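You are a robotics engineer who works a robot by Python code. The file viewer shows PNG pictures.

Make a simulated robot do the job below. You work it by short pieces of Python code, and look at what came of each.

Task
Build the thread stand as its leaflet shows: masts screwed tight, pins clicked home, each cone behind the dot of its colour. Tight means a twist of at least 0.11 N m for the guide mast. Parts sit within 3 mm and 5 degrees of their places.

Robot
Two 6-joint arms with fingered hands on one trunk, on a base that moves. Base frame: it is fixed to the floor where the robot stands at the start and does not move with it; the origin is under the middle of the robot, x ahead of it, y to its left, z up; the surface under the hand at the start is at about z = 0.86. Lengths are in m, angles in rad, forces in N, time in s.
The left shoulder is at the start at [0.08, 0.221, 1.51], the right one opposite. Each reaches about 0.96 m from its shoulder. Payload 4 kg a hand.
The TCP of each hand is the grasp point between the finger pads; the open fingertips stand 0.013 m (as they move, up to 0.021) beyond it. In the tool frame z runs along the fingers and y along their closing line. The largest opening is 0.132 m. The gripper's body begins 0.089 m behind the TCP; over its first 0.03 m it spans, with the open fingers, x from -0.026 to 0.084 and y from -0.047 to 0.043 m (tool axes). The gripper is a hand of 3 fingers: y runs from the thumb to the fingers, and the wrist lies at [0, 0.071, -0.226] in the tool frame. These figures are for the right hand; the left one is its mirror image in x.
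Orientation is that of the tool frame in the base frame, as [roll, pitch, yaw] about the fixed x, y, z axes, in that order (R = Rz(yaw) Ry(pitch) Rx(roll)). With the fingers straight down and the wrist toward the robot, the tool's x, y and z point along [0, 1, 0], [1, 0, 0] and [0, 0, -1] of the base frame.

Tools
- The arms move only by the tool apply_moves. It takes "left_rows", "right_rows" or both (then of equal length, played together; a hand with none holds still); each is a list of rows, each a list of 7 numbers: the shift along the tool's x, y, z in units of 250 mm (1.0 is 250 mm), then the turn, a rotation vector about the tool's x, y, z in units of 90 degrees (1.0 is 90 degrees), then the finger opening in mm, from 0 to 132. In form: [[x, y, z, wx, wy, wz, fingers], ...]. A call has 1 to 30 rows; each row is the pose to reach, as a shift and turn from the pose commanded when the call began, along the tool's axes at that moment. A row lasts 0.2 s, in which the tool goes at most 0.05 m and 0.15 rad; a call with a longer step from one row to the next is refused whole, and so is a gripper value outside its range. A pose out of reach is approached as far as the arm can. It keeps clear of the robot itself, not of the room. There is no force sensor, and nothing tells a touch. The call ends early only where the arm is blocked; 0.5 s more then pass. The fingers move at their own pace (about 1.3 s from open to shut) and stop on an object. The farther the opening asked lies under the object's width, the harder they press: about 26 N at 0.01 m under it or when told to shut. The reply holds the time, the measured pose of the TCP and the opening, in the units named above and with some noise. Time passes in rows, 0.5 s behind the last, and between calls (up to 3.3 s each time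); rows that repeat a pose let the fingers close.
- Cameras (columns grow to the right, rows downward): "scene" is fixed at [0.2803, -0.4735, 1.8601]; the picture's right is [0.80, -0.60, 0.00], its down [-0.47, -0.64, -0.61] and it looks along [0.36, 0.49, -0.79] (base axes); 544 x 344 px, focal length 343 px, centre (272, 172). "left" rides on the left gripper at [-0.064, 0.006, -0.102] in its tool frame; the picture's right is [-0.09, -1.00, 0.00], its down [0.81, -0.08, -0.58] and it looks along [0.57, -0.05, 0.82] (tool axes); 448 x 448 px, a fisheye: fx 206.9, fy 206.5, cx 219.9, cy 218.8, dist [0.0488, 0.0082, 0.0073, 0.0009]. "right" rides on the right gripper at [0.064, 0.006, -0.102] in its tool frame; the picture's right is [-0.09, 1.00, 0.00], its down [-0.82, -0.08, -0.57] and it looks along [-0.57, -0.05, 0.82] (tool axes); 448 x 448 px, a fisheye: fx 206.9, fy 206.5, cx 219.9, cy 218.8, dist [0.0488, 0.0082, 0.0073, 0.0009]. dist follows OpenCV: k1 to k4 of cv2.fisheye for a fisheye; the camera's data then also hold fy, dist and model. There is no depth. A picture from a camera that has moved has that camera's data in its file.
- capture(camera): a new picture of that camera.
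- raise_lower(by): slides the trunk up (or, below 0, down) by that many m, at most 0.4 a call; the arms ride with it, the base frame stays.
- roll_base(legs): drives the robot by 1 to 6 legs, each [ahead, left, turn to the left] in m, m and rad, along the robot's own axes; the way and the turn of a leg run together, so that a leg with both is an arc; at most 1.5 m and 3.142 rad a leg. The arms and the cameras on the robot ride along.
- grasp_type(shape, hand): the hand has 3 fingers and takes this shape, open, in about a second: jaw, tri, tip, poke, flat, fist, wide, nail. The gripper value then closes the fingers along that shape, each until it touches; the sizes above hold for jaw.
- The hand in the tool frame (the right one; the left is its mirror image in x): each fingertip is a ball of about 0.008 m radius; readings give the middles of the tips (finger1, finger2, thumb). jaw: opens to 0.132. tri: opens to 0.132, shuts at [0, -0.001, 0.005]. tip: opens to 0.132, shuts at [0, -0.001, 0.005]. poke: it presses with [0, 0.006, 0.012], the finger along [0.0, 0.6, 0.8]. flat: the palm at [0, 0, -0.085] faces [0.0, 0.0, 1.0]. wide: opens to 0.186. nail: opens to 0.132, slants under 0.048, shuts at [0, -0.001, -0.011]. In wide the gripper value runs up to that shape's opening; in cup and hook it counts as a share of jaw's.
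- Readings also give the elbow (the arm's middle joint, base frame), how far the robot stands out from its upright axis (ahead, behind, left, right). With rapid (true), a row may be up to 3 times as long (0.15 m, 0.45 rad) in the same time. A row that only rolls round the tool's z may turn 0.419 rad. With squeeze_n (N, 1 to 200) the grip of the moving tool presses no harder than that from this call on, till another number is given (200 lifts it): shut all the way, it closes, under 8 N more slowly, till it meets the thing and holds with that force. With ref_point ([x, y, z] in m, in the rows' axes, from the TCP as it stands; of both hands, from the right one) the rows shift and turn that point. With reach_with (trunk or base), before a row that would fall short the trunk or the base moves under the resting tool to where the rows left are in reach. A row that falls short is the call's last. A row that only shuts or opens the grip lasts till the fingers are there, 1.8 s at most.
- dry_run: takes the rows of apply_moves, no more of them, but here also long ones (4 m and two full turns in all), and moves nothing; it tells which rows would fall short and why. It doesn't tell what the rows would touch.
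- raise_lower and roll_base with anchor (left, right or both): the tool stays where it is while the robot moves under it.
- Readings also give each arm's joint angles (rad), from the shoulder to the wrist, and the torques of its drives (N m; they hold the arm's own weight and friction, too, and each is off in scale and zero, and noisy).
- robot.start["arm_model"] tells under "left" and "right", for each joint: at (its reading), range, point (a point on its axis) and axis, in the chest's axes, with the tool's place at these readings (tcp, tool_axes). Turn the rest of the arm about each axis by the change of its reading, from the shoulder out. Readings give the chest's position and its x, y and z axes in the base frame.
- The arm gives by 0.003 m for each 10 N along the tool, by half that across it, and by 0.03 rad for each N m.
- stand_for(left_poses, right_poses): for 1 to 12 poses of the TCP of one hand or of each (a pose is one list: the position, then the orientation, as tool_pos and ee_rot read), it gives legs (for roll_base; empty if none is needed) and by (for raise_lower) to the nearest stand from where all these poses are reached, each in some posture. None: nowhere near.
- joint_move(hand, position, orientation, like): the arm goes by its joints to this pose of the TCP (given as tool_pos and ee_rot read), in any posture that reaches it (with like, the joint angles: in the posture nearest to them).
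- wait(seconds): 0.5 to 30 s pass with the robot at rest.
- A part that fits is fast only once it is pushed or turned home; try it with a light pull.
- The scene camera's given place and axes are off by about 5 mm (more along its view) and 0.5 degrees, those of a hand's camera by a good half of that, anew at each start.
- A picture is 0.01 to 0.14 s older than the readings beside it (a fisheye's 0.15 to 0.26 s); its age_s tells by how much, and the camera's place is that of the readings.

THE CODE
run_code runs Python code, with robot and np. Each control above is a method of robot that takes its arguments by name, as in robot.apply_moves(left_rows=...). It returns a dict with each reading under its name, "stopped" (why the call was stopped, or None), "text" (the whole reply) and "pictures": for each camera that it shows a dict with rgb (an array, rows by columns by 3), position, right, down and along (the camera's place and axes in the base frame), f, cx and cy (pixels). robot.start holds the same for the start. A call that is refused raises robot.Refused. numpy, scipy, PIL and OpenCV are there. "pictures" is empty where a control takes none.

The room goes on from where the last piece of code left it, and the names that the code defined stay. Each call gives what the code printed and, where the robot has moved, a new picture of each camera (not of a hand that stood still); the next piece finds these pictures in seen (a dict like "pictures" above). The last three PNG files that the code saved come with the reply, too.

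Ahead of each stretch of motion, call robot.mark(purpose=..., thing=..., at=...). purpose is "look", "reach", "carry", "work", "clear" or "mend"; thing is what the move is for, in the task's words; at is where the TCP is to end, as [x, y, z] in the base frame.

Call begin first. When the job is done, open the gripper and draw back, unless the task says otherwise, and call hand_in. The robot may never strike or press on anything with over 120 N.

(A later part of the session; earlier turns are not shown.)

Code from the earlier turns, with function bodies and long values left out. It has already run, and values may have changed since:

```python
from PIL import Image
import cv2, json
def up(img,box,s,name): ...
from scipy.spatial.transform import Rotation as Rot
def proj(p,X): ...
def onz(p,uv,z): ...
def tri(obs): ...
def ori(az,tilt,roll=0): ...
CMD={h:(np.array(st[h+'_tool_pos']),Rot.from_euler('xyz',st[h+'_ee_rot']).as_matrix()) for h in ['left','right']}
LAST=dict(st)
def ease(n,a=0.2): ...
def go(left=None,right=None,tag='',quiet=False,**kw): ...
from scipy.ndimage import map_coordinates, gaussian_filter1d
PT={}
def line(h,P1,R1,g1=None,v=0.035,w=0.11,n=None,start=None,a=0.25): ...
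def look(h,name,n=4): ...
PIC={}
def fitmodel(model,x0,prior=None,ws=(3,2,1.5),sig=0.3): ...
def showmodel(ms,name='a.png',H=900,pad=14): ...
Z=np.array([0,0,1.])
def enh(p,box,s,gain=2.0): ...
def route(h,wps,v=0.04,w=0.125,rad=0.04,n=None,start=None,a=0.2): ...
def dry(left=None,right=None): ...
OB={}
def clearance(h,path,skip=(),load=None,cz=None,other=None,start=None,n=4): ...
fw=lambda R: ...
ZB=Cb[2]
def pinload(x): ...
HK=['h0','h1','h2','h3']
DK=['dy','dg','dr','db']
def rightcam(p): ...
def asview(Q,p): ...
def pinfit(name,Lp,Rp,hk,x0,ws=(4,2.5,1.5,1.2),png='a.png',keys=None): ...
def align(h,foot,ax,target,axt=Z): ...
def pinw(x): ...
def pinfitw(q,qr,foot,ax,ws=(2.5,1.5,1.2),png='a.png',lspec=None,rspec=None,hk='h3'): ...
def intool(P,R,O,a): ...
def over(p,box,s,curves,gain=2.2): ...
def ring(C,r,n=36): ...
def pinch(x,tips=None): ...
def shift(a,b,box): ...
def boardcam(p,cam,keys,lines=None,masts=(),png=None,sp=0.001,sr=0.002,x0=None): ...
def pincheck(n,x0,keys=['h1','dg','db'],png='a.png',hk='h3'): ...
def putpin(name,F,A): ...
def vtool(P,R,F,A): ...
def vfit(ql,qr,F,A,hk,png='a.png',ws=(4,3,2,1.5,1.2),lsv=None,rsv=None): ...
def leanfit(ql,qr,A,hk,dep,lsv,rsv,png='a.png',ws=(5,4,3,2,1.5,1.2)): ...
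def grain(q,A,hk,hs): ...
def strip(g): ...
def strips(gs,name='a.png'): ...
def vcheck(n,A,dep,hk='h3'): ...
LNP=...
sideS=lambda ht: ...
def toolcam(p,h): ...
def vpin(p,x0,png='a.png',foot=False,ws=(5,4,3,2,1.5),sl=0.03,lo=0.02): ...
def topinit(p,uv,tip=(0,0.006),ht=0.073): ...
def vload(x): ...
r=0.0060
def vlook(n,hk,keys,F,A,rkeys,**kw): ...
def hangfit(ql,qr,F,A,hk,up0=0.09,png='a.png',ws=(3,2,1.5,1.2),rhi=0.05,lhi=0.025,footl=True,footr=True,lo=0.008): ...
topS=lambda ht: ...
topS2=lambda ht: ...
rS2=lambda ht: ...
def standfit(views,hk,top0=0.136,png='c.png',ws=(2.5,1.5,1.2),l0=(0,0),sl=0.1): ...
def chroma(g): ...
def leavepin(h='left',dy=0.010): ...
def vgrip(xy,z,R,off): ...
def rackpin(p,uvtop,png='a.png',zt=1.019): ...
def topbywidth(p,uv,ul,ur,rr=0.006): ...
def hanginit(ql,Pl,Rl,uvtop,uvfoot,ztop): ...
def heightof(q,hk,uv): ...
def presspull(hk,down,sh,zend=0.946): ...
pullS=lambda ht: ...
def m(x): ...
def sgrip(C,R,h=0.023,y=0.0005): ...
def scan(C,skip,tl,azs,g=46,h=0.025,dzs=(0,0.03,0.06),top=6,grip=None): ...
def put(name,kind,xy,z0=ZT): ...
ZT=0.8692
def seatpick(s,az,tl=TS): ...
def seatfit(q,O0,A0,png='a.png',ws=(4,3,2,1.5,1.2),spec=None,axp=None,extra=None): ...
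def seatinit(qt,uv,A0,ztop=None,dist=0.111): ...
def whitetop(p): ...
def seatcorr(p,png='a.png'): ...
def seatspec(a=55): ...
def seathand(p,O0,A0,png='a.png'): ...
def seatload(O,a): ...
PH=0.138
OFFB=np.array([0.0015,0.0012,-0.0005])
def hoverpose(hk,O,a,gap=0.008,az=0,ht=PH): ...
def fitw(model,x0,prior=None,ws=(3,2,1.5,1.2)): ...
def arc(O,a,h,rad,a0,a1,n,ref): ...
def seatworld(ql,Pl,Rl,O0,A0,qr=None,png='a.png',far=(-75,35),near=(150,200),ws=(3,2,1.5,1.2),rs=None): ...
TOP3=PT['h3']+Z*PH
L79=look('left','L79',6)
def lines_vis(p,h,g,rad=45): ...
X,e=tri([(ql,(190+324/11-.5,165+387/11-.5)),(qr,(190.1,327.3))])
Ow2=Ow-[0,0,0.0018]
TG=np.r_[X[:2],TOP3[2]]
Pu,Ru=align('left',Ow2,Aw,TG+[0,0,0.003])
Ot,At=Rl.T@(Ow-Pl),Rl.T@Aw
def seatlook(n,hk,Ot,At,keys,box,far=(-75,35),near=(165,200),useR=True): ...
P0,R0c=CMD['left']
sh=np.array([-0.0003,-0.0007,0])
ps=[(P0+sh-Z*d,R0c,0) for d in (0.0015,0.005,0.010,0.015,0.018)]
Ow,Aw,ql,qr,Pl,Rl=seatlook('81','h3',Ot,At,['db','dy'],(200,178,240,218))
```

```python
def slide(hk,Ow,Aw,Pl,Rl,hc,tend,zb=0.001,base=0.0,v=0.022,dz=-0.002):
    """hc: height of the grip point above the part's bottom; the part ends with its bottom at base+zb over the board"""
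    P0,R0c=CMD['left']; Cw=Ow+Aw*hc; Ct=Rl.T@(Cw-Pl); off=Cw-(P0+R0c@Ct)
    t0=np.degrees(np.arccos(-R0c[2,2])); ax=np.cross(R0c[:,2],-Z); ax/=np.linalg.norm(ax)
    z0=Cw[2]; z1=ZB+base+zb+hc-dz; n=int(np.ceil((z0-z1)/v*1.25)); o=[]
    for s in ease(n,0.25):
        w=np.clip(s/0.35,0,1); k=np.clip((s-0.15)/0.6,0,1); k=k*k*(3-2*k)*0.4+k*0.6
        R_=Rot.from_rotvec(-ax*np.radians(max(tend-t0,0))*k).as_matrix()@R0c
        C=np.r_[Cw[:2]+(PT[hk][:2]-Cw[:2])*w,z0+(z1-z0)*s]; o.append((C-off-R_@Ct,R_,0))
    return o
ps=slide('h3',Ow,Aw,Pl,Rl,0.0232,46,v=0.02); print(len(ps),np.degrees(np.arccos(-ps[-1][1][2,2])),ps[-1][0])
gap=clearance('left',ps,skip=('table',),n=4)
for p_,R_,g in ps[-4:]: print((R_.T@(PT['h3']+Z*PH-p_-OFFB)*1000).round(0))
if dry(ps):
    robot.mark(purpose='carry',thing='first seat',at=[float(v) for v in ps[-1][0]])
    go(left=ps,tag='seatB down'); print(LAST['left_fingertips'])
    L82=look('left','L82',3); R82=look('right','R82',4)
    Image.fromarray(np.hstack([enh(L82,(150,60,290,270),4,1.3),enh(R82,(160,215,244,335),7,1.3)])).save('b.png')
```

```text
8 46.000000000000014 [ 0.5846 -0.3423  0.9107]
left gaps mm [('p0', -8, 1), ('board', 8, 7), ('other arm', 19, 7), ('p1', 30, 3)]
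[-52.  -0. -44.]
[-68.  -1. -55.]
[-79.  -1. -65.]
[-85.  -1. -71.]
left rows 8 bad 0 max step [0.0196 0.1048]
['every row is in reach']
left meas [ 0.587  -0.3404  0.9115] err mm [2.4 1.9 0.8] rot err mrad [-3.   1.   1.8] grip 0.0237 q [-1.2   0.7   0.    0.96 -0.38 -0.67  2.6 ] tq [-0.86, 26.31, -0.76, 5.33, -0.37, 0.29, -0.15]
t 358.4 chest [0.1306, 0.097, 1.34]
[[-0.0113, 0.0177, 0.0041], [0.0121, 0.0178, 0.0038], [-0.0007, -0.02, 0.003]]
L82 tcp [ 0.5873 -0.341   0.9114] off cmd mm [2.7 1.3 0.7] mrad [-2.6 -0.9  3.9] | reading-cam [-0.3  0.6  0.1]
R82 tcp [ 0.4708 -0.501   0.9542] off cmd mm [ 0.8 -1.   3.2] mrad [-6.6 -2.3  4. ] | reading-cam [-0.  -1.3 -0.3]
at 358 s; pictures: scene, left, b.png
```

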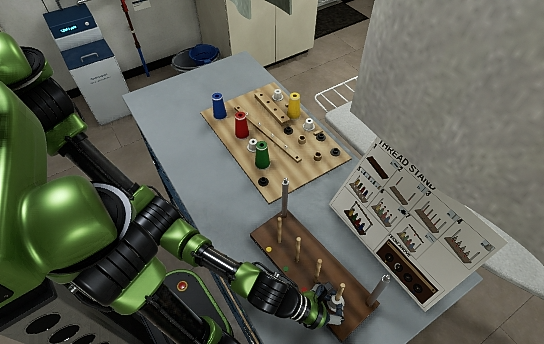

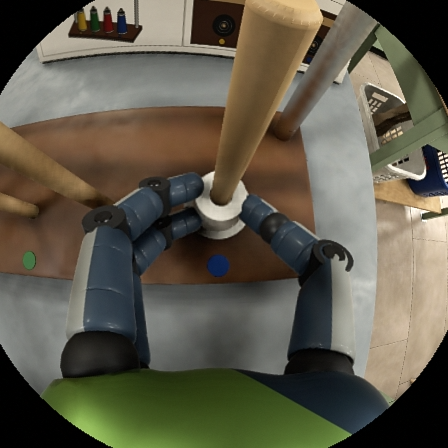

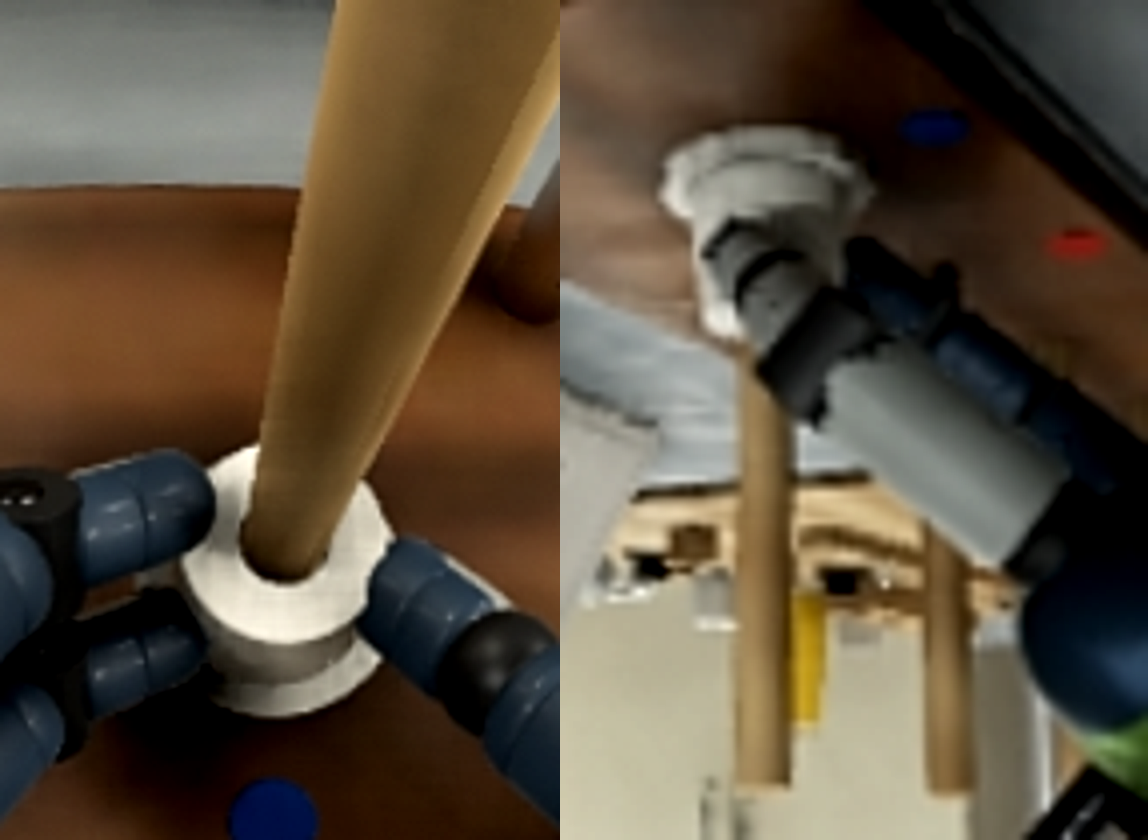

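```python
def topface(q,hk,ht=PH,rr=0.0045,png=None):
    def m(x): return [(q,np.r_[x,ZB],Z,[('c',ht,rr,0,330,12),('s',ht-0.03,r,ht-0.004,r,1,6),('s',ht-0.03,r,ht-0.004,r,-1,6)])]
    x,sd,e=fitmodel(m,PT[hk][:2],ws=(3,2,1.5,1.2)); print(hk,((x-PT[hk][:2])*1000).round(1),(sd*1000).round(2),round(e,2)); return m(x)
ms=[]
for k in ('L80','L81'):
    q_,_,_=boardcam(PIC[k],'left',['db','dy'],lines_vis(PIC[k],'left',24))
    for hk in ('h2','h1'): ms+=topface(q_,hk)
showmodel(ms,'a.png',H=400,pad=8)
put('seat3','seat',PT['h3'],ZB)
for tl in (10,15,20,25): print(tl,scan(np.r_[PT['seatA'][:2],ZT],('seatA','table'),tl,range(20,76,5),h=0.023,dzs=(0,0.03,0.06,0.09),top=3))
for tl in (25,30,35): print(tl,scan(np.r_[PT['seatC'][:2],ZT],('seatC','table'),tl,range(0,70,5),h=0.023,top=5))
for tl in (35,40,45): print(tl,scan(np.r_[PT['seatD'][:2],ZT],('seatD','table'),tl,range(0,70,5),h=0.024,top=5))
```

```text
d [-0.3  0.5  0.5 -0.5 -2.3  0.1] err 0.11 tcp-cmd [ -0.4  -0.1 142.7] mrad [ 33.4 346.4   0.4]
h2 [0.5 1.9] [0.08 0.12] 0.11
h1 [0.2 1.9] [0.09 0.17] 0.13
d [ 0.   1.5 -0.6 -1.  -0.8  0.8] err 0.07 tcp-cmd [ -1.9  -0.5 125.3] mrad [ 31.7 346.9  -0.6]
h2 [-0.1  2.4] [0.07 0.12] 0.13
h1 [-0.1  2.2] [0.08 0.16] 0.12
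10 60:red 25 q7=2.7 m=206 | 55:red 25 q7=2.6 m=206 | 65:red 24 q7=2.8 m=205
15 60:green 18 q7=2.7 m=211 | 55:green 18 q7=2.6 m=213 | 65:green 17 q7=2.8 m=209
20 35:green 10 q7=2.2 m=224 | 60:green 10 q7=2.7 m=215 | 40:green 9 q7=2.3 m=224
25 35:green 5 q7=2.2 m=233 | 30:green 4 q7=2.1 m=233 | 40:green 3 q7=2.3 m=231
25 40:rest2 11 q7=2.1 m=7 | 35:rest2 10 q7=2.0 m=8 | 30:rest2 10 q7=1.9 m=9 | 25:rest2 9 q7=1.7 m=9 | 20:rest2 8 q7=1.6 m=7
30 50:rest2 14 q7=2.5 m=5 | 45:rest2 12 q7=2.3 m=10 | 40:rest2 11 q7=2.2 m=14 | 35:rest2 10 q7=2.0 m=17 | 30:rest2 9 q7=1.9 m=19
35 50:rest2 13 q7=2.5 m=9 | 45:rest2 12 q7=2.3 m=15 | 40:rest2 11 q7=2.2 m=21 | 35:rest2 9 q7=2.0 m=25 | 30:rest2 9 q7=1.9 m=28
35 20:rack 4 q7=1.2 m=7 | 25:rack 2 q7=1.3 m=11 | 30:rack 1 q7=1.4 m=13 | 35:rack -1 q7=1.5 m=15 | 40:rack -1 q7=1.7 m=14
40 10:rack 5 q7=0.9 m=6 | 15:rack 3 q7=1.0 m=12 | 20:rack 2 q7=1.1 m=17 | 25:rack 1 q7=1.3 m=21 | 30:rack -1 q7=1.4 m=23
45 5:rack 6 q7=0.7 m=7 | 10:rack 3 q7=0.8 m=15 | 15:rack 2 q7=1.0 m=21 | 20:rack -0 q7=1.1 m=25 | 25:rack -1 q7=1.2 m=28
at 358 s; pictures: a.png
```

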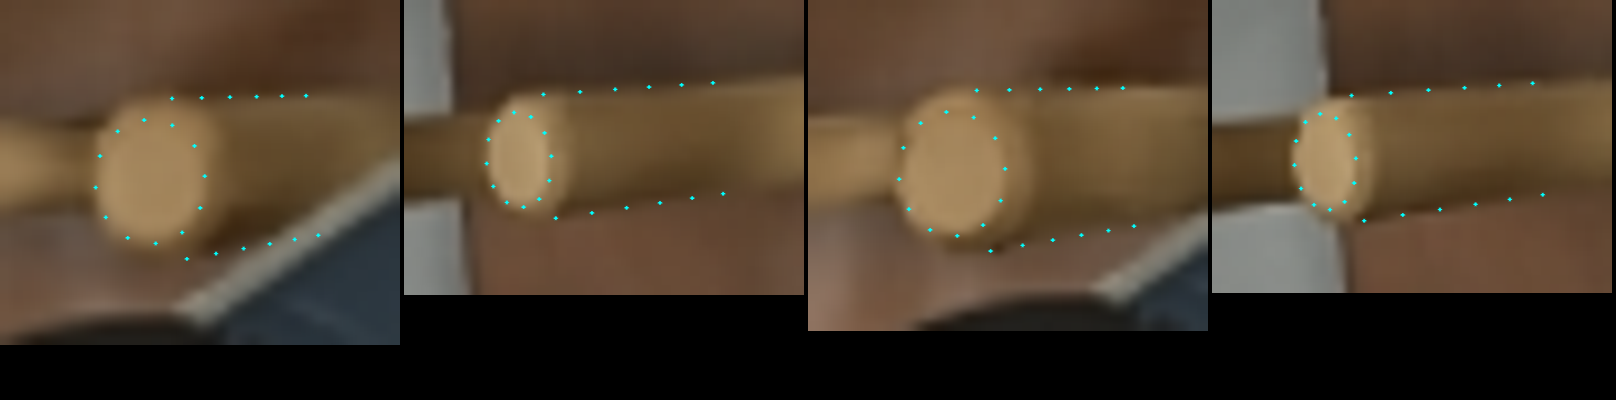

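```python
def leaveseat(g=46,back=0.045):
    P0,R0c=CMD['left']; z=R0c[:,2]
    return [(P0,R0c,g-8),(P0-z*0.004,R0c,g),(P0-z*0.02,R0c,g),(P0-z*back,R0c,g)]
l0=leaveseat(); Pb=l0[-1][0]; Pg,Rg=seatpick('A',58,13)
lp=route('left',[(Pb+[-0.018,0.03,0.035],l0[-1][1],46),((0.535,-0.1,1.03),ori(5,32),46),((0.56,0.03,1.05),ori(15,25),46),((0.69,0.2,1.05),ori(45,15),46),(Pg+[-0.008,-0.012,0.135],Rg,46),(Pg,Rg,46)],v=0.043,w=0.13,rad=0.03,start=l0[-1],a=0.2)
gap=clearance('left',l0[1:]+lp,start=l0[0],skip=('table','board'),n=7); print(len(lp))
if gap>0.003 and dry((l0+lp)[:30]):
    robot.mark(purpose='clear',thing='first seat',at=[float(v) for v in Pb])
    go(left=l0,tag='release seat3',quiet=True)
    robot.mark(purpose='reach',thing='second seat',at=[float(v) for v in Pg])
    go(left=lp,tag='to seatA')
    L83=look('left','L83',4); R83=look('right','R83',6)
    def seatspec(a=100): return [('c',0.035,0.0146,0,345,24),('c',0.035,0.0064,0,330,12),('c',0.0048,0.0236,-a,a,20)]
    d,Os,As=seatcorr(L83); up(R83['rgb'],(160,215,270,345),7,'b.png')
```

```text
left gaps mm [('seat3', 2, 0), ('seatA', 6, 25), ('other arm', 6, 2), ('p0', 12, 0), ('p1', 20, 0), ('green', 22, 25), ('p3', 26, 11)]
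23
at 358 s; pictures: none, as the robot has not moved
```

```python
def leaveseat(g=46):
    P0,R0c=CMD['left']; f=fw(R0c)
    return [(P0,R0c,g-8),(P0+Z*0.003,R0c,g),(P0+Z*0.016-f*0.002,R0c,g),(P0+Z*0.042-f*0.006,R0c,g)]
l0=leaveseat(); Pb=l0[-1][0]
lp=route('left',[(Pb+[-0.012,0,0.055],ori(0,36),46),(Pb+[-0.016,0.015,0.105],ori(0,30),46),((0.562,0.02,1.06),ori(15,22),46),((0.69,0.2,1.05),ori(45,15),46),(Pg+[-0.008,-0.012,0.135],Rg,46),(Pg,Rg,46)],v=0.043,w=0.13,rad=0.03,start=l0[-1],a=0.18)
gap=clearance('left',l0[2:]+lp,start=l0[1],skip=('table','board','seat3','seatA'),n=7); print(len(lp))
if gap>0.006 and dry((l0+lp)[:30]):
    robot.mark(purpose='clear',thing='first seat',at=[float(v) for v in Pb])
    go(left=l0,tag='release seat3',quiet=True)
    robot.mark(purpose='reach',thing='second seat',at=[float(v) for v in Pg])
    go(left=lp,tag='to seatA')
    L83=look('left','L83',4); R83=look('right','R83',6)
    def seatspec(a=80): return [('c',0.035,0.0146,0,345,24),('c',0.035,0.0064,0,330,12),('c',0.0048,0.0236,-a,a,20)]
    d,Os,As=seatcorr(L83); up(R83['rgb'],(160,215,270,345),7,'b.png')
```

```text
left gaps mm [('p0', 14, 0), ('p1', 20, 0), ('green', 22, 26), ('other arm', 22, 0), ('p3', 28, 12), ('red', 29, 26), ('p2', 30, 10)]
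25
left rows 29 bad 0 max step [0.0416 0.1113]
['every row is in reach']
left meas [0.7541 0.277  0.898 ] err mm [ 2.2  3.2 -0.6] rot err mrad [-3.   2.6 -0.6] grip 0.0464 q [-0.1   0.28  0.    1.79  0.13 -1.35  2.63] tq [-1.04, 18.66, -0.88, 6.56, -0.18, 0.58, -0.35]
t 366.1 chest [0.1312, 0.099, 1.3398]
L83 tcp [0.7535 0.2764 0.897 ] off cmd mm [ 1.6  2.7 -1.6] mrad [-1.5  3.  -0.8] | reading-cam [0.6 0.6 1. ]
R83 tcp [ 0.471 -0.501  0.954] off cmd mm [ 1. -1.  3.] mrad [-6.5 -2.1  3.9] | reading-cam [-0.1 -1.4 -0.3]
top px [222.7 208.3] 27.4
sd [0.1  0.04 0.19 3.07 2.68] err 0.08
seat bottom in tool [ 5.2 -0.2 26.8] shift needed (world mm) [ 0.5 -0.5  0.1] tilt [-1.2 -3.4]
at 366 s; pictures: scene, left, a.png, b.png
```

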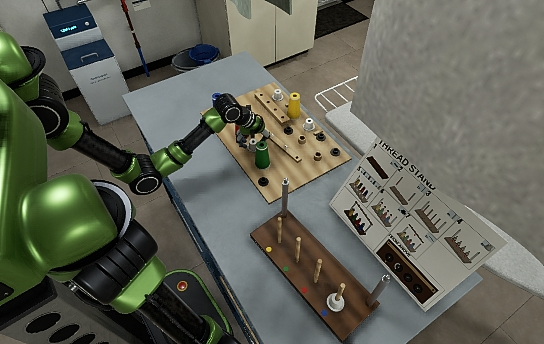

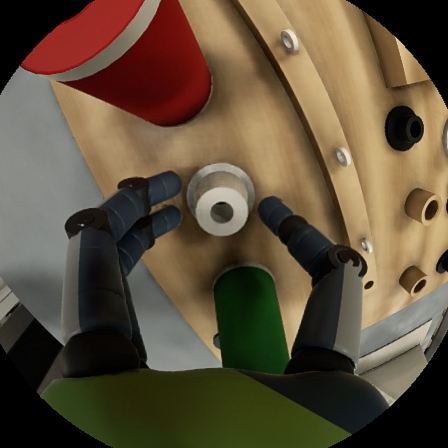

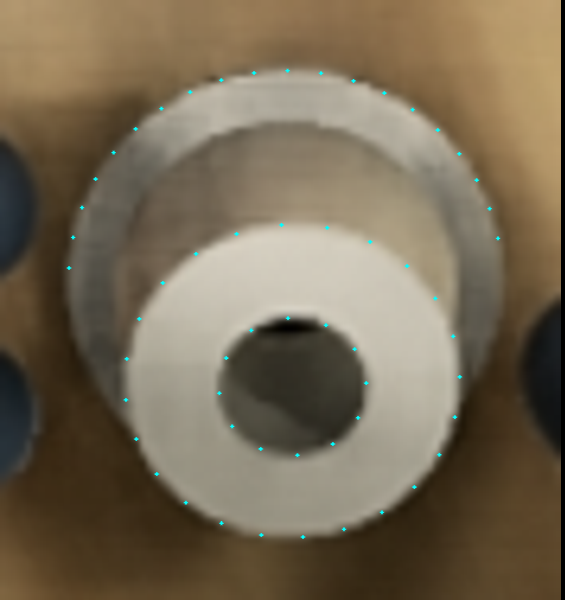

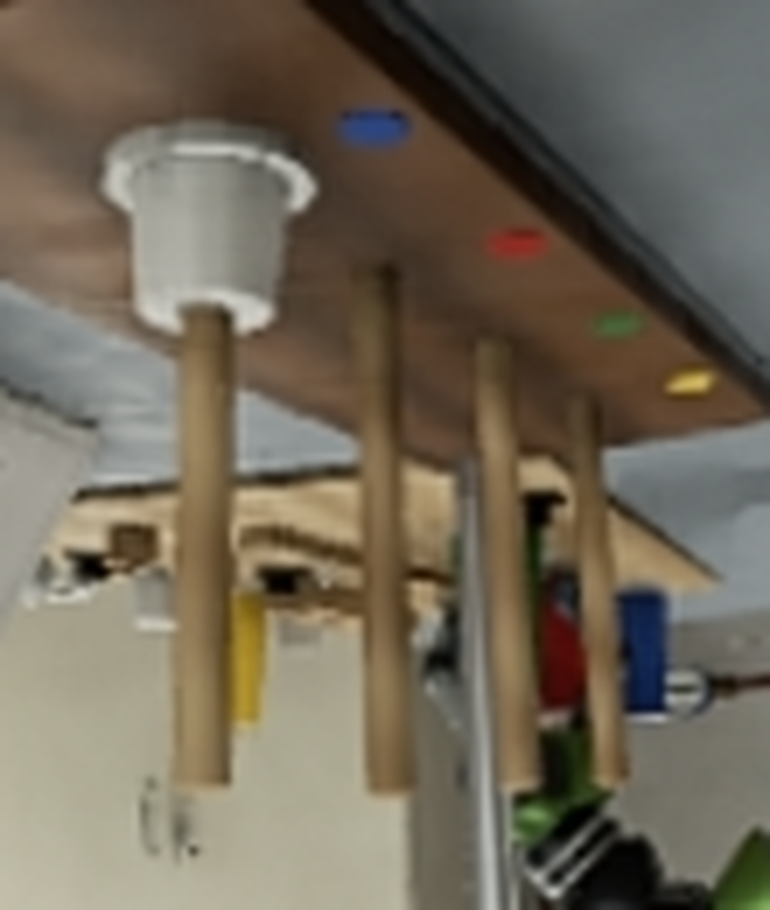

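```python
def seatspec(a=50): return [('c',0.035,0.0146,-45,45,10),('c',0.035,0.0146,135,225,10),('c',0.035,0.0064,0,330,12),('c',0.0048,0.0236,-a,a,16)]
def gripseat(name,d,Os,As,n,sq=6):
    P0,R0c=CMD['left']; P1=P0+d+[0,0,0.0005]
    robot.mark(purpose='reach',thing=name,at=[float(v) for v in P1])
    go(left=[(P1,R0c,37),(P1,R0c,0)],tag='grip '+name,squeeze_n=sq); print(LAST['left_fingertips'])
    p=look('left','L'+n,4); return seathand(p,Os-R0c.T@d,As,png='c.png')
Os,As=gripseat('second seat',d,Os,As,'84')
OFFB=np.array([0.0025,0.0012,-0.001]); OB.pop('seatA')
Ph,Rh=hoverpose('h2',Os,As,gap=0.013,az=0); P0,R0c=CMD['left']; tl=np.degrees(np.arccos(-Rh[2,2]))
lp=route('left',[(P0+[0,0,0.125],R0c,0),((0.68,0.19,1.06),ori(40,tl+2),0),((0.568,0.02,1.072),ori(12,tl+2),0),((0.578,-0.15,1.075),Rh,0),(Ph+[0,0,0.008],Rh,0)],v=0.04,rad=0.03,a=0.2)+[(Ph+[0,0,0.002],Rh,0),(Ph,Rh,0)]
gap=clearance('left',lp,load=seatload(Os,As),skip=('table',),n=7); print(len(lp))
if 0.02<LAST['left_grip_width']<0.03 and gap>0.008 and dry(lp):
    robot.mark(purpose='carry',thing='second seat',at=[float(v) for v in Ph])
    go(left=lp,tag='carry seatA'); print(LAST['left_fingertips'])
    Ow,Aw,ql,qr,Pl,Rl=seatlook('85','h2',Os,As,['dy'],(195,180,245,230),near=None,far=(-70,50),useR=False)
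```

```text
left meas [0.7539 0.2755 0.8994] err mm [1.5 2.2 0.3] rot err mrad [-3.   2.6 -0.6] grip 0.0239 q [-0.1   0.28  0.    1.79  0.13 -1.35  2.63] tq [-1.18, 19.1, -0.93, 6.35, -0.23, 0.38, -0.27]
t 368.2 chest [0.1312, 0.0989, 1.3398]
[[-0.0126, 0.0176, 0.0043], [0.0125, 0.0214, 0.0049], [0.0003, -0.0208, 0.0037]]
L84 tcp [0.7539 0.2748 0.8979] off cmd mm [ 1.4  1.4 -1.3] mrad [-2.1 -0.6  0.4] | reading-cam [0.  0.7 1.5]
sd [ 0.24  0.18  0.42 10.62 10.53] err 0.04
seat bottom in tool [ 1.4  0.6 29.6] lean in hand [18.8  2.5] world tilt mrad [ 15.3 110.6]
left gaps mm [('p1', 16, 23), ('p2', 24, 18), ('p3', 25, 15), ('green', 27, 0), ('red', 30, 0), ('mast1', 41, 14), ('bar', 45, 0)]
24
left rows 24 bad 0 max step [0.0389 0.1149]
['every row is in reach']
left meas [ 0.5823 -0.2596  1.062 ] err mm [ 1.6  3.2 -1.1] rot err mrad [-1.7  6.3  4.8] grip 0.0243 q [-1.04  0.82  0.    1.38  0.1  -1.48  2.52] tq [-0.77, 29.54, -0.92, 6.65, -0.22, 0.58, -0.33]
t 373.4 chest [0.1293, 0.0974, 1.3393]
[[-0.0126, 0.0176, 0.0043], [0.0121, 0.0207, 0.0049], [0.0001, -0.0197, 0.0042]]
L85 tcp [ 0.5848 -0.2613  1.0616] off cmd mm [ 4.1  1.6 -1.5] mrad [0.1 5.1 4.9] | reading-cam [-2.5  1.7  0.4]
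R85 tcp [ 0.471 -0.501  0.954] off cmd mm [ 1. -1.  3.] mrad [-6.5 -2.1  4. ] | reading-cam [-0.1 -1.3 -0.3]
d [ 0.2  2.4 -0.4 -2.3 -1.1 -0. ] err 0.08 tcp-cmd [ 1.6  1.3 -0.4] mrad [1.  7.5 4.6]
d [ 0.5 -1.1 -1.  -0.7  0.7 -0.9] err 0.08 tcp-cmd [-0.1 -2.   2.6] mrad [-6.  -2.8  5. ]
sd [ 0.27  0.22  0.58 15.07 13.02] err 0.07 axis [0.    0.106 0.994] in hand [ 1.1 -2.7 28.5] [18.4  8.7] tips above bottom 23.3
bottom - nominal pin top [-1.1 -3.2 14.5]
Traceback (most recent call last):
  File "code165", line 15, in <module>
    Ow,Aw,ql,qr,Pl,Rl=seatlook('85','h2',Os,As,['dy'],(195,180,245,230),near=None,far=(-70,50),useR=False)
                      ~~~~~~~~^^^^^^^^^^^^^^^^^^^^^^^^^^^^^^^^^^^^^^^^^^^^^^^^^^^^^^^^^^^^^^^^^^^^^^^^^^^^
  File "code159", line 11, in seatlook
    Image.fromarray(np.hstack([over(ql,box,16,cv,1.6),over(qr,(u[0]-20,u[1]-16,u[0]+20,u[1]+24),16,cv,1.2)])).save('b.png')
                    ~~~~~~~~~^^^^^^^^^^^^^^^^^^^^^^^^^^^^^^^^^^^^^^^^^^^^^^^^^^^^^^^^^^^^^^^^^^^^^^^^^^^^^^^
ValueError: all the input array dimensions except for the concatenation axis must match exactly, but along dimension 0, the array at index 0 has size 800 and the array at index 1 has size 640
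at 373 s; pictures: scene, left, c.png, a.png
```

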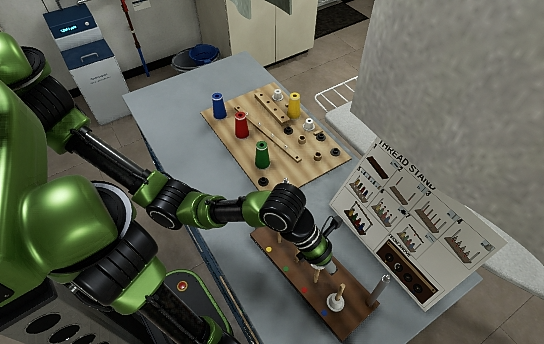

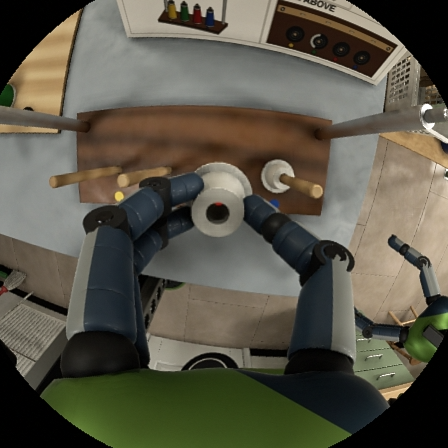

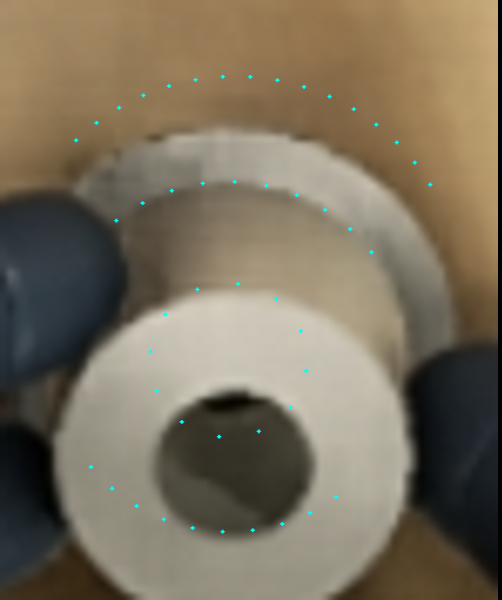

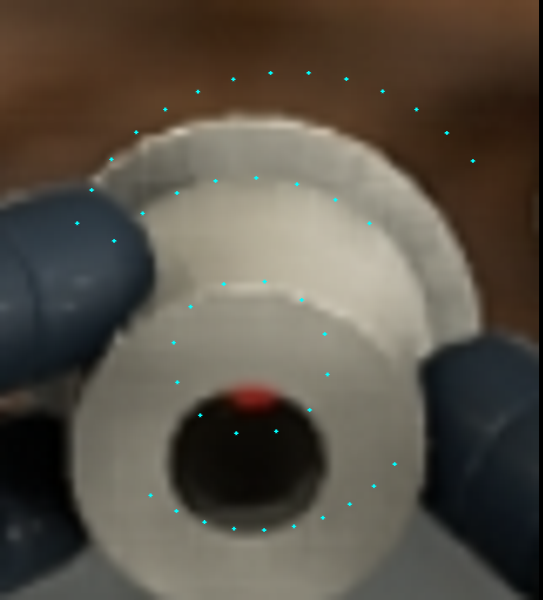

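```python
def circpts(O,a,h,rad,a0,a1,n,ref):
    e1=ref-a*(ref@a); e1/=np.linalg.norm(e1); e2=np.cross(a,e1); t=np.radians(np.linspace(a0,a1,n))[:,None]
    return O+a*h+rad*(np.cos(t)*e1+np.sin(t)*e2)
def ringscore(p,im,O,a,h,rad,a0,a1,ref,sign=0):
    u1=proj(p,circpts(O,a,h,rad-0.0008,a0,a1,20,ref)); u2=proj(p,circpts(O,a,h,rad+0.0008,a0,a1,20,ref))
    d=np.stack([map_coordinates(im[...,c],[u2[:,1],u2[:,0]],order=1)-map_coordinates(im[...,c],[u1[:,1],u1[:,0]],order=1) for c in range(3)],1)
    return np.minimum(np.linalg.norm(d,axis=1) if sign==0 else np.clip(sign*d.sum(1)/1.7,0,None),70).mean()
def seatsearch(ql,Pl,Rl,Ot,At):
    im=cv2.GaussianBlur(ql['rgb'].astype(np.float32),(0,0),0.7); ref=Rl[:,2]; A0=Rl@At; T0=Pl+Rl@(Ot+At*0.035); best=(-1,None)
    for i in np.arange(-0.009,0.0091,0.001):
        for j in np.arange(-0.005,0.0051,0.001):
            T=T0+ql['down']*i+ql['right']*j; s=ringscore(ql,im,T,A0,0,0.0064,0,340,ref,1)
            if s>best[0]: best=(s,T)
    T=best[1]; b2=(-1,None)
    for i in np.arange(-0.33,0.331,0.025):
        for j in np.arange(-0.15,0.151,0.025):
            a=A0+ql['down']*i+ql['right']*j; a/=np.linalg.norm(a)
            s=max(ringscore(ql,im,T,a,-0.0302,0.0236,-60,30,ref,-1),ringscore(ql,im,T,a,-0.0302,0.0236,135,225,ref,-1))
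            if s>b2[0]: b2=(s,a)
    print('search',round(best[0]),round(b2[0])); return T-b2[1]*0.035,b2[1]
def seatfit2(ql,Pl,Rl,Ot,At,png='a.png'):
    O,a=seatsearch(ql,Pl,Rl,Ot,At); at=Rl.T@a; tl=np.degrees(np.arctan2(-at[0],-at[2]))
    return seatworld(ql,Pl,Rl,O,a,None,png=png,far=(-65,35) if tl<36 else None,near=(160,205) if tl>24 else None,ws=(2,1.5,1.2))
L85=PIC['L85']; R85=PIC['R85']
ql,Pl,Rl=boardcam(L85,'left',['dy'],lines_vis(L85,'left',24)); qr,Pr,Rr=boardcam(R85,'right',DK,LNP)
Ow,Aw=seatfit2(ql,Pl,Rl,np.array([0.004,0.001,0.027]),np.array([-0.225,0,-0.974])); print('bottom - nominal',((Ow-PT['h2']-Z*PH)*1000).round(1))
ms=[]
for hk in ('h3','h1','h0'): ms+=topface(ql,hk)
showmodel(ms,'c.png',H=400,pad=8)
def sideview(qr,Ow,Aw,hk,png='b.png',rad=0.0236):
    T=PT[hk]+Z*PH; u=proj(qr,T)[0].round().astype(int)
    Image.fromarray(over(qr,(u[0]-26,u[1]-14,u[0]+26,u[1]+34),16,[(ring(T,0.006),(255,0,0)),(circpts(Ow,Aw,0,rad,0,350,36,np.array([1.,0,0])),(0,255,255)),(ring(np.r_[Ow[:2],T[2]+0.003],0.0005),(255,255,0))],1.2)).save(png)
sideview(qr,Ow,Aw,'h2')
```

```text
d [ 0.2  2.4 -0.4 -2.3 -1.1 -0. ] err 0.08 tcp-cmd [ 1.6  1.3 -0.4] mrad [1.  7.5 4.6]
d [ 0.5 -1.1 -1.  -0.7  0.7 -0.9] err 0.08 tcp-cmd [-0.1 -2.   2.6] mrad [-6.  -2.8  5. ]
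search 70 70
sd [0.06 0.06 0.26 4.   4.56] err 0.13 axis [-0.135 -0.039  0.99 ] in hand [ 4.3  1.9 26.2] [10.6  0.3] tips above bottom 22.1
bottom - nominal [-4.9  1.3 16. ]
h3 [ 0.2 -0.3] [0.09 0.14] 0.2
h1 [-0.1  1.8] [0.09 0.13] 0.14
h0 [-1.   1.4] [0.09 0.19] 0.18
at 373 s; pictures: a.png, c.png, b.png
```

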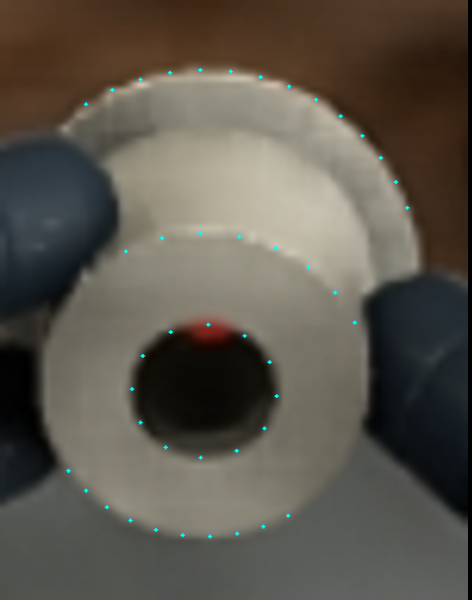

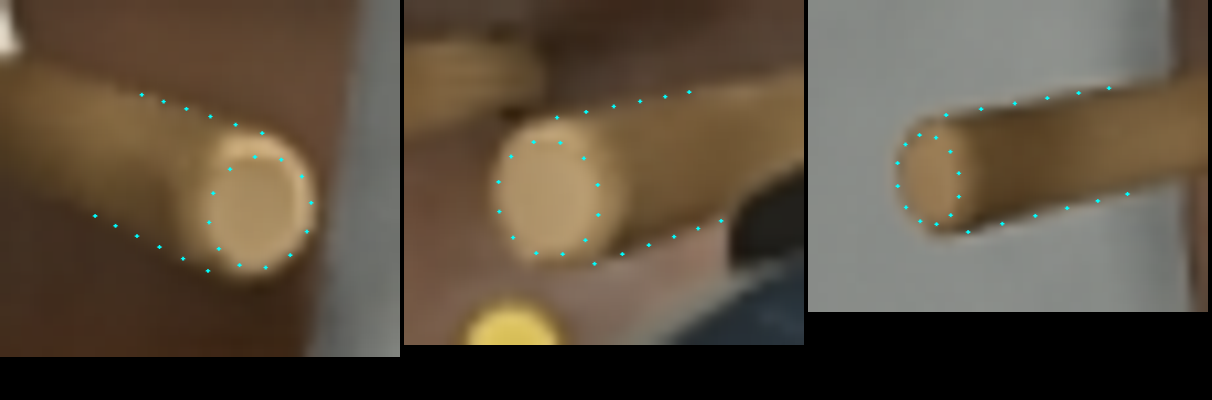

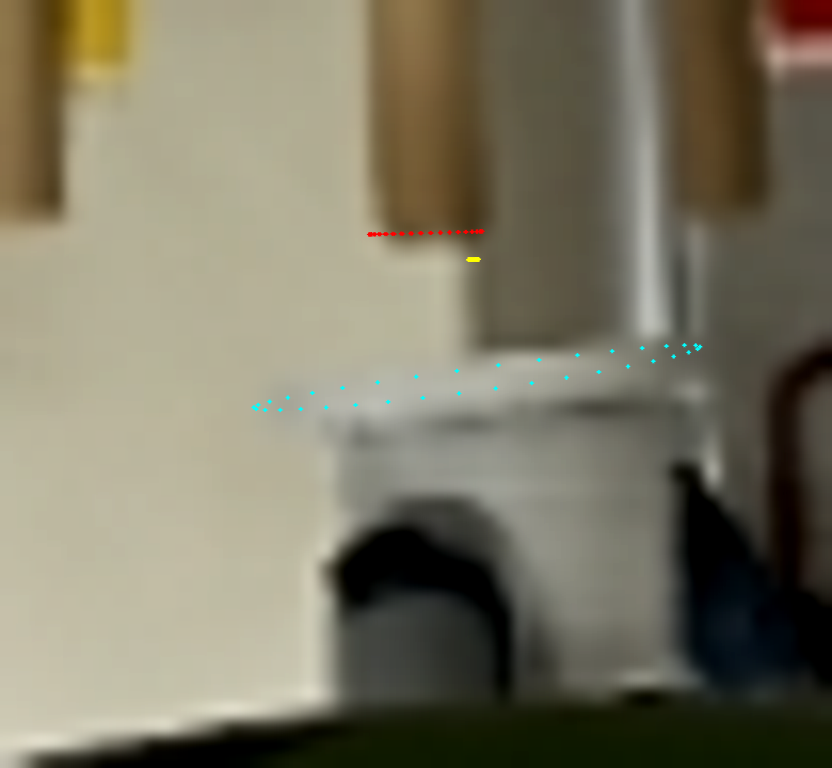

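```python
def seatlook(n,hk,Ot,At,keys=('dy',),search=False):
    Lp=look('left','L'+n,6); Rp=look('right','R'+n,4)
    ql,Pl,Rl=boardcam(Lp,'left',list(keys),lines_vis(Lp,'left',24)); qr,Pr,Rr=boardcam(Rp,'right',[k for k in DK],LNP)
    Ow,Aw=seatfit2(ql,Pl,Rl,Ot,At); print('bottom - nominal pin top',((Ow-PT[hk]-Z*PH)*1000).round(1)); sideview(qr,Ow,Aw,hk)
    return Ow,Aw,ql,qr,Pl,Rl
TG=PT['h2']+[0,0.0008,PH]
Pu,Ru=align('left',Ow-[0,0,0.002],Aw,TG+[0,0,0.005]); print(Pu-CMD['left'][0]); Ot,At=Rl.T@(Ow-Pl),Rl.T@Aw
ps=line('left',Pu+[0,0,0.001],Ru,n=2)+[(Pu,Ru,0)]
robot.mark(purpose='carry',thing='second seat',at=[float(v) for v in Pu])
go(left=ps,tag='level seatA')
Ow,Aw,ql,qr,Pl,Rl=seatlook('86','h2',Ot,At,keys=())
```

```text
[ 0.0088  0.0006 -0.0083]
left meas [ 0.5928 -0.2599  1.0536] err mm [ 3.3  2.3 -1.2] rot err mrad [-0.8  2.5  4.4] grip 0.0243 q [-0.98  0.84  0.    1.32  0.24 -1.48  2.55] tq [-0.81, 31.1, -1.02, 6.68, -0.13, 0.56, -0.22]
t 374.3 chest [0.1307, 0.0959, 1.3398]
L86 tcp [ 0.5939 -0.2614  1.0525] off cmd mm [ 4.4  0.8 -2.3] mrad [-2.6  2.1  3.5] | reading-cam [-1.1  1.5  1.1]
R86 tcp [ 0.4714 -0.5011  0.9538] off cmd mm [ 1.4 -1.1  2.8] mrad [-6.5 -1.7  4. ] | reading-cam [-0.1 -1.3 -0.2]
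d [-1.7  1.6 -2.3  0.5 -4.3 -1.5] err 0.12 tcp-cmd [3.7 3.  0.4] mrad [1.9 2.  3.1]
d [ 0.4 -0.9 -0.8 -0.6  0.5 -1.1] err 0.09 tcp-cmd [ 0.5 -1.9  2.5] mrad [-6.1 -2.6  5. ]
search 70 70
sd [0.09 0.06 0.25 3.73 4.44] err 0.11 axis [-0.006 -0.     1.   ] in hand [ 4.3  1.9 26.2] [10.6  0.3] tips above bottom 22.1
bottom - nominal pin top [2.6 2.7 8. ]
at 374 s; pictures: scene, left, a.png, b.png
```

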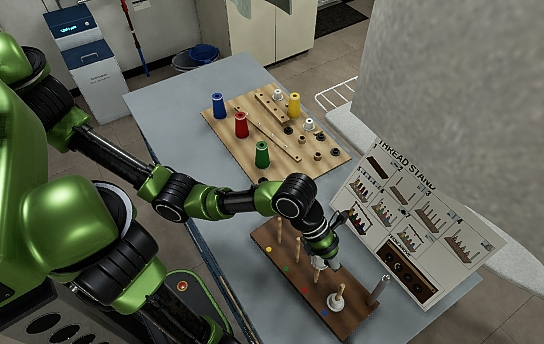

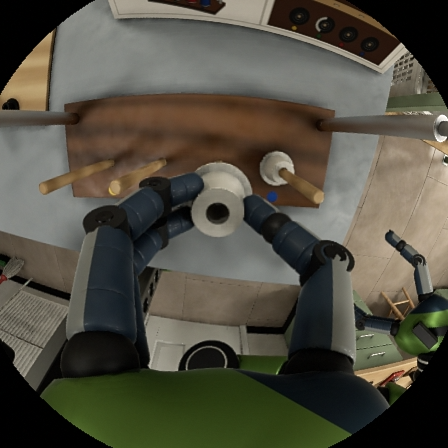

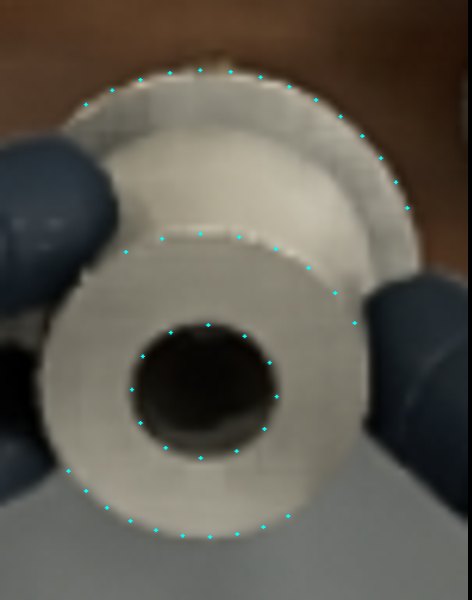

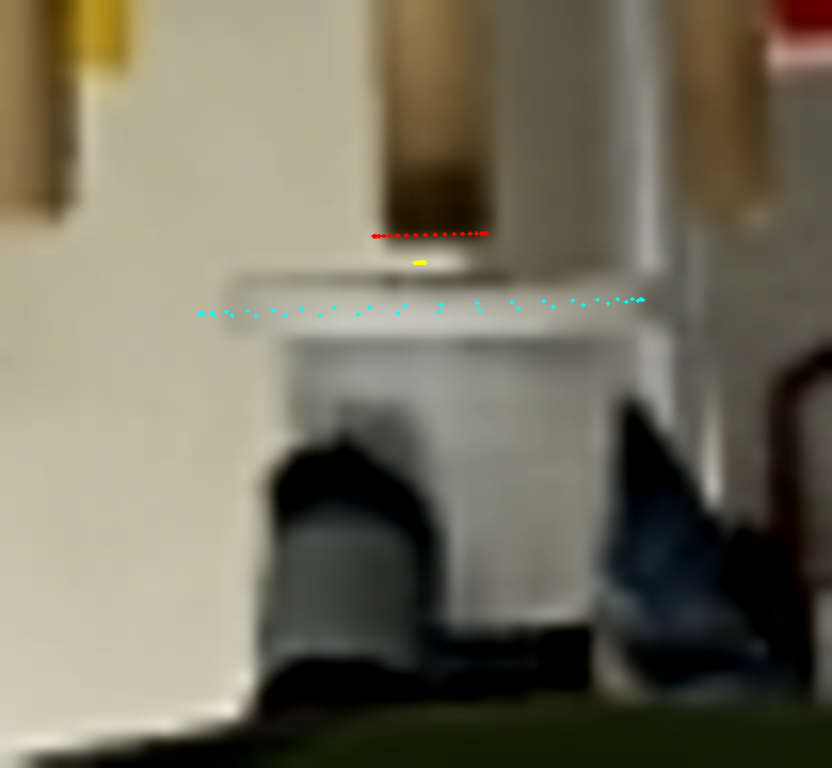

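```python
import inspect
Ot=np.array([4.3,1.9,26.2])/1000
At=Rl.T@Aw
print(At, CMD['left'][0], LAST['left_tool_pos'] if 'left_tool_pos' in LAST else list(LAST.keys()))
Ow,Aw,ql,qr,Pl,Rl=seatlook('87','h2',Ot,At,keys=('db',))
Image.fromarray(up(PIC['L87']['rgb'],2) if False else np.array(Image.fromarray(PIC['L87']['rgb']).resize((1120,1120),Image.BICUBIC))).save('c.png')
```

```text
[-0.1833  0.0059 -0.983 ] [ 0.5895 -0.2622  1.0548] [0.5928, -0.2599, 1.0536]
L87 tcp [ 0.5939 -0.2614  1.0525] off cmd mm [ 4.4  0.8 -2.3] mrad [-2.6  2.1  3.5] | reading-cam [-1.1  1.5  1.1]
R87 tcp [ 0.4714 -0.5011  0.9538] off cmd mm [ 1.4 -1.1  2.8] mrad [-6.5 -1.7  4. ] | reading-cam [-0.1 -1.3 -0.2]
d [-1.1  1.4 -2.2  0.4 -5.2 -2.4] err 0.11 tcp-cmd [3.9 2.5 0.2] mrad [3.1 2.2 3.5]
d [ 0.4 -0.9 -0.9 -0.6  0.5 -1.1] err 0.1 tcp-cmd [ 0.4 -2.   2.5] mrad [-6.2 -2.7  5. ]
search 70 70
sd [0.09 0.06 0.25 3.74 4.44] err 0.1 axis [-0.006 -0.001  1.   ] in hand [ 4.3  1.9 26.2] [10.6  0.3] tips above bottom 22.1
bottom - nominal pin top [2.7 2.2 7.8]
at 374 s; pictures: a.png, b.png, c.png
```

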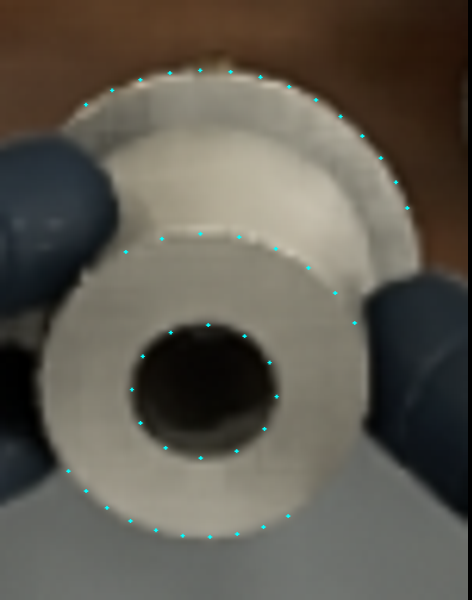

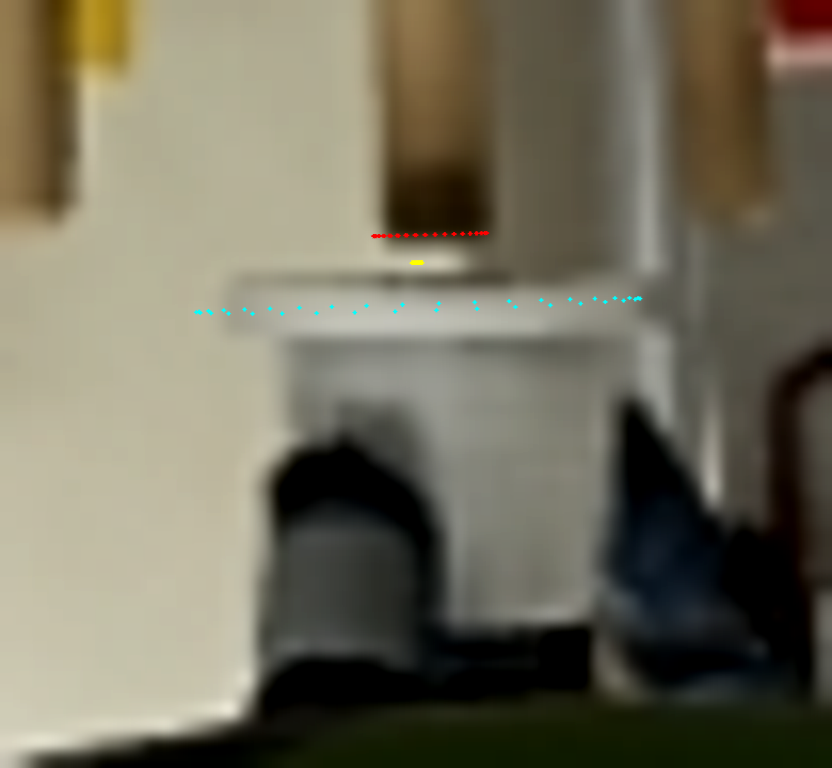

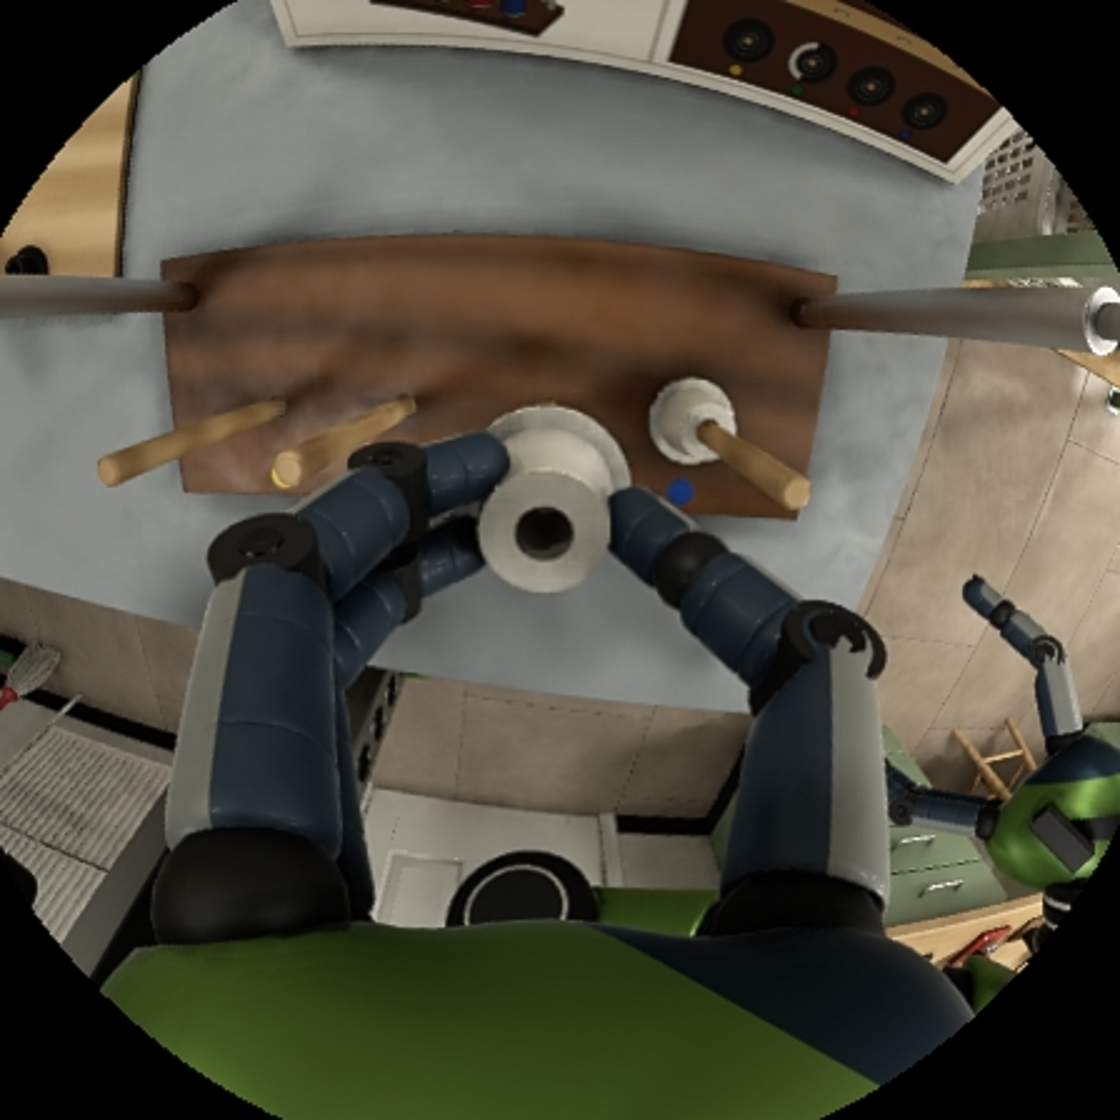

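```python
ms=[]
for hk in ['h0','h1','h3']:
    ms+=topface(ql,hk)
print(ql['position'],qr['position'])
cur=[]
for m_ in ms: cur.append((ring(m_[1]+Z*PH,0.006),(255,0,0)))
for hk in HK: cur.append((ring(PT[hk]+Z*PH,0.006),(0,255,0))); cur.append((ring(PT[hk],0.006),(0,255,0)))
u=np.array([proj(qr,PT[k]+Z*PH)[0] for k in HK]); print(u)
x0_,x1_=int(u[:,0].min()-20),int(u[:,0].max()+30); y1_=int(u[:,1].max()+30)
Image.fromarray(over(qr,(x0_,y1_-150,x1_,y1_),7,cur,1.2)).save('b.png')
Image.fromarray(over(ql,(20,130,350,220),4,cur,1.2)).save('a.png')
```

```text
h0 [1.6 2.5] [0.1  0.18] 0.15
h1 [-1.5  0.5] [0.16 0.2 ] 0.1
h3 [2.7 0.9] [0.1  0.13] 0.11
[ 0.6383 -0.2542  1.1684] [ 0.4314 -0.5961  1.0213]
[[246.6625 326.7594]
 [233.6187 327.5241]
 [215.3858 328.1695]
 [188.6272 328.36  ]]
at 374 s; pictures: b.png, a.png
```

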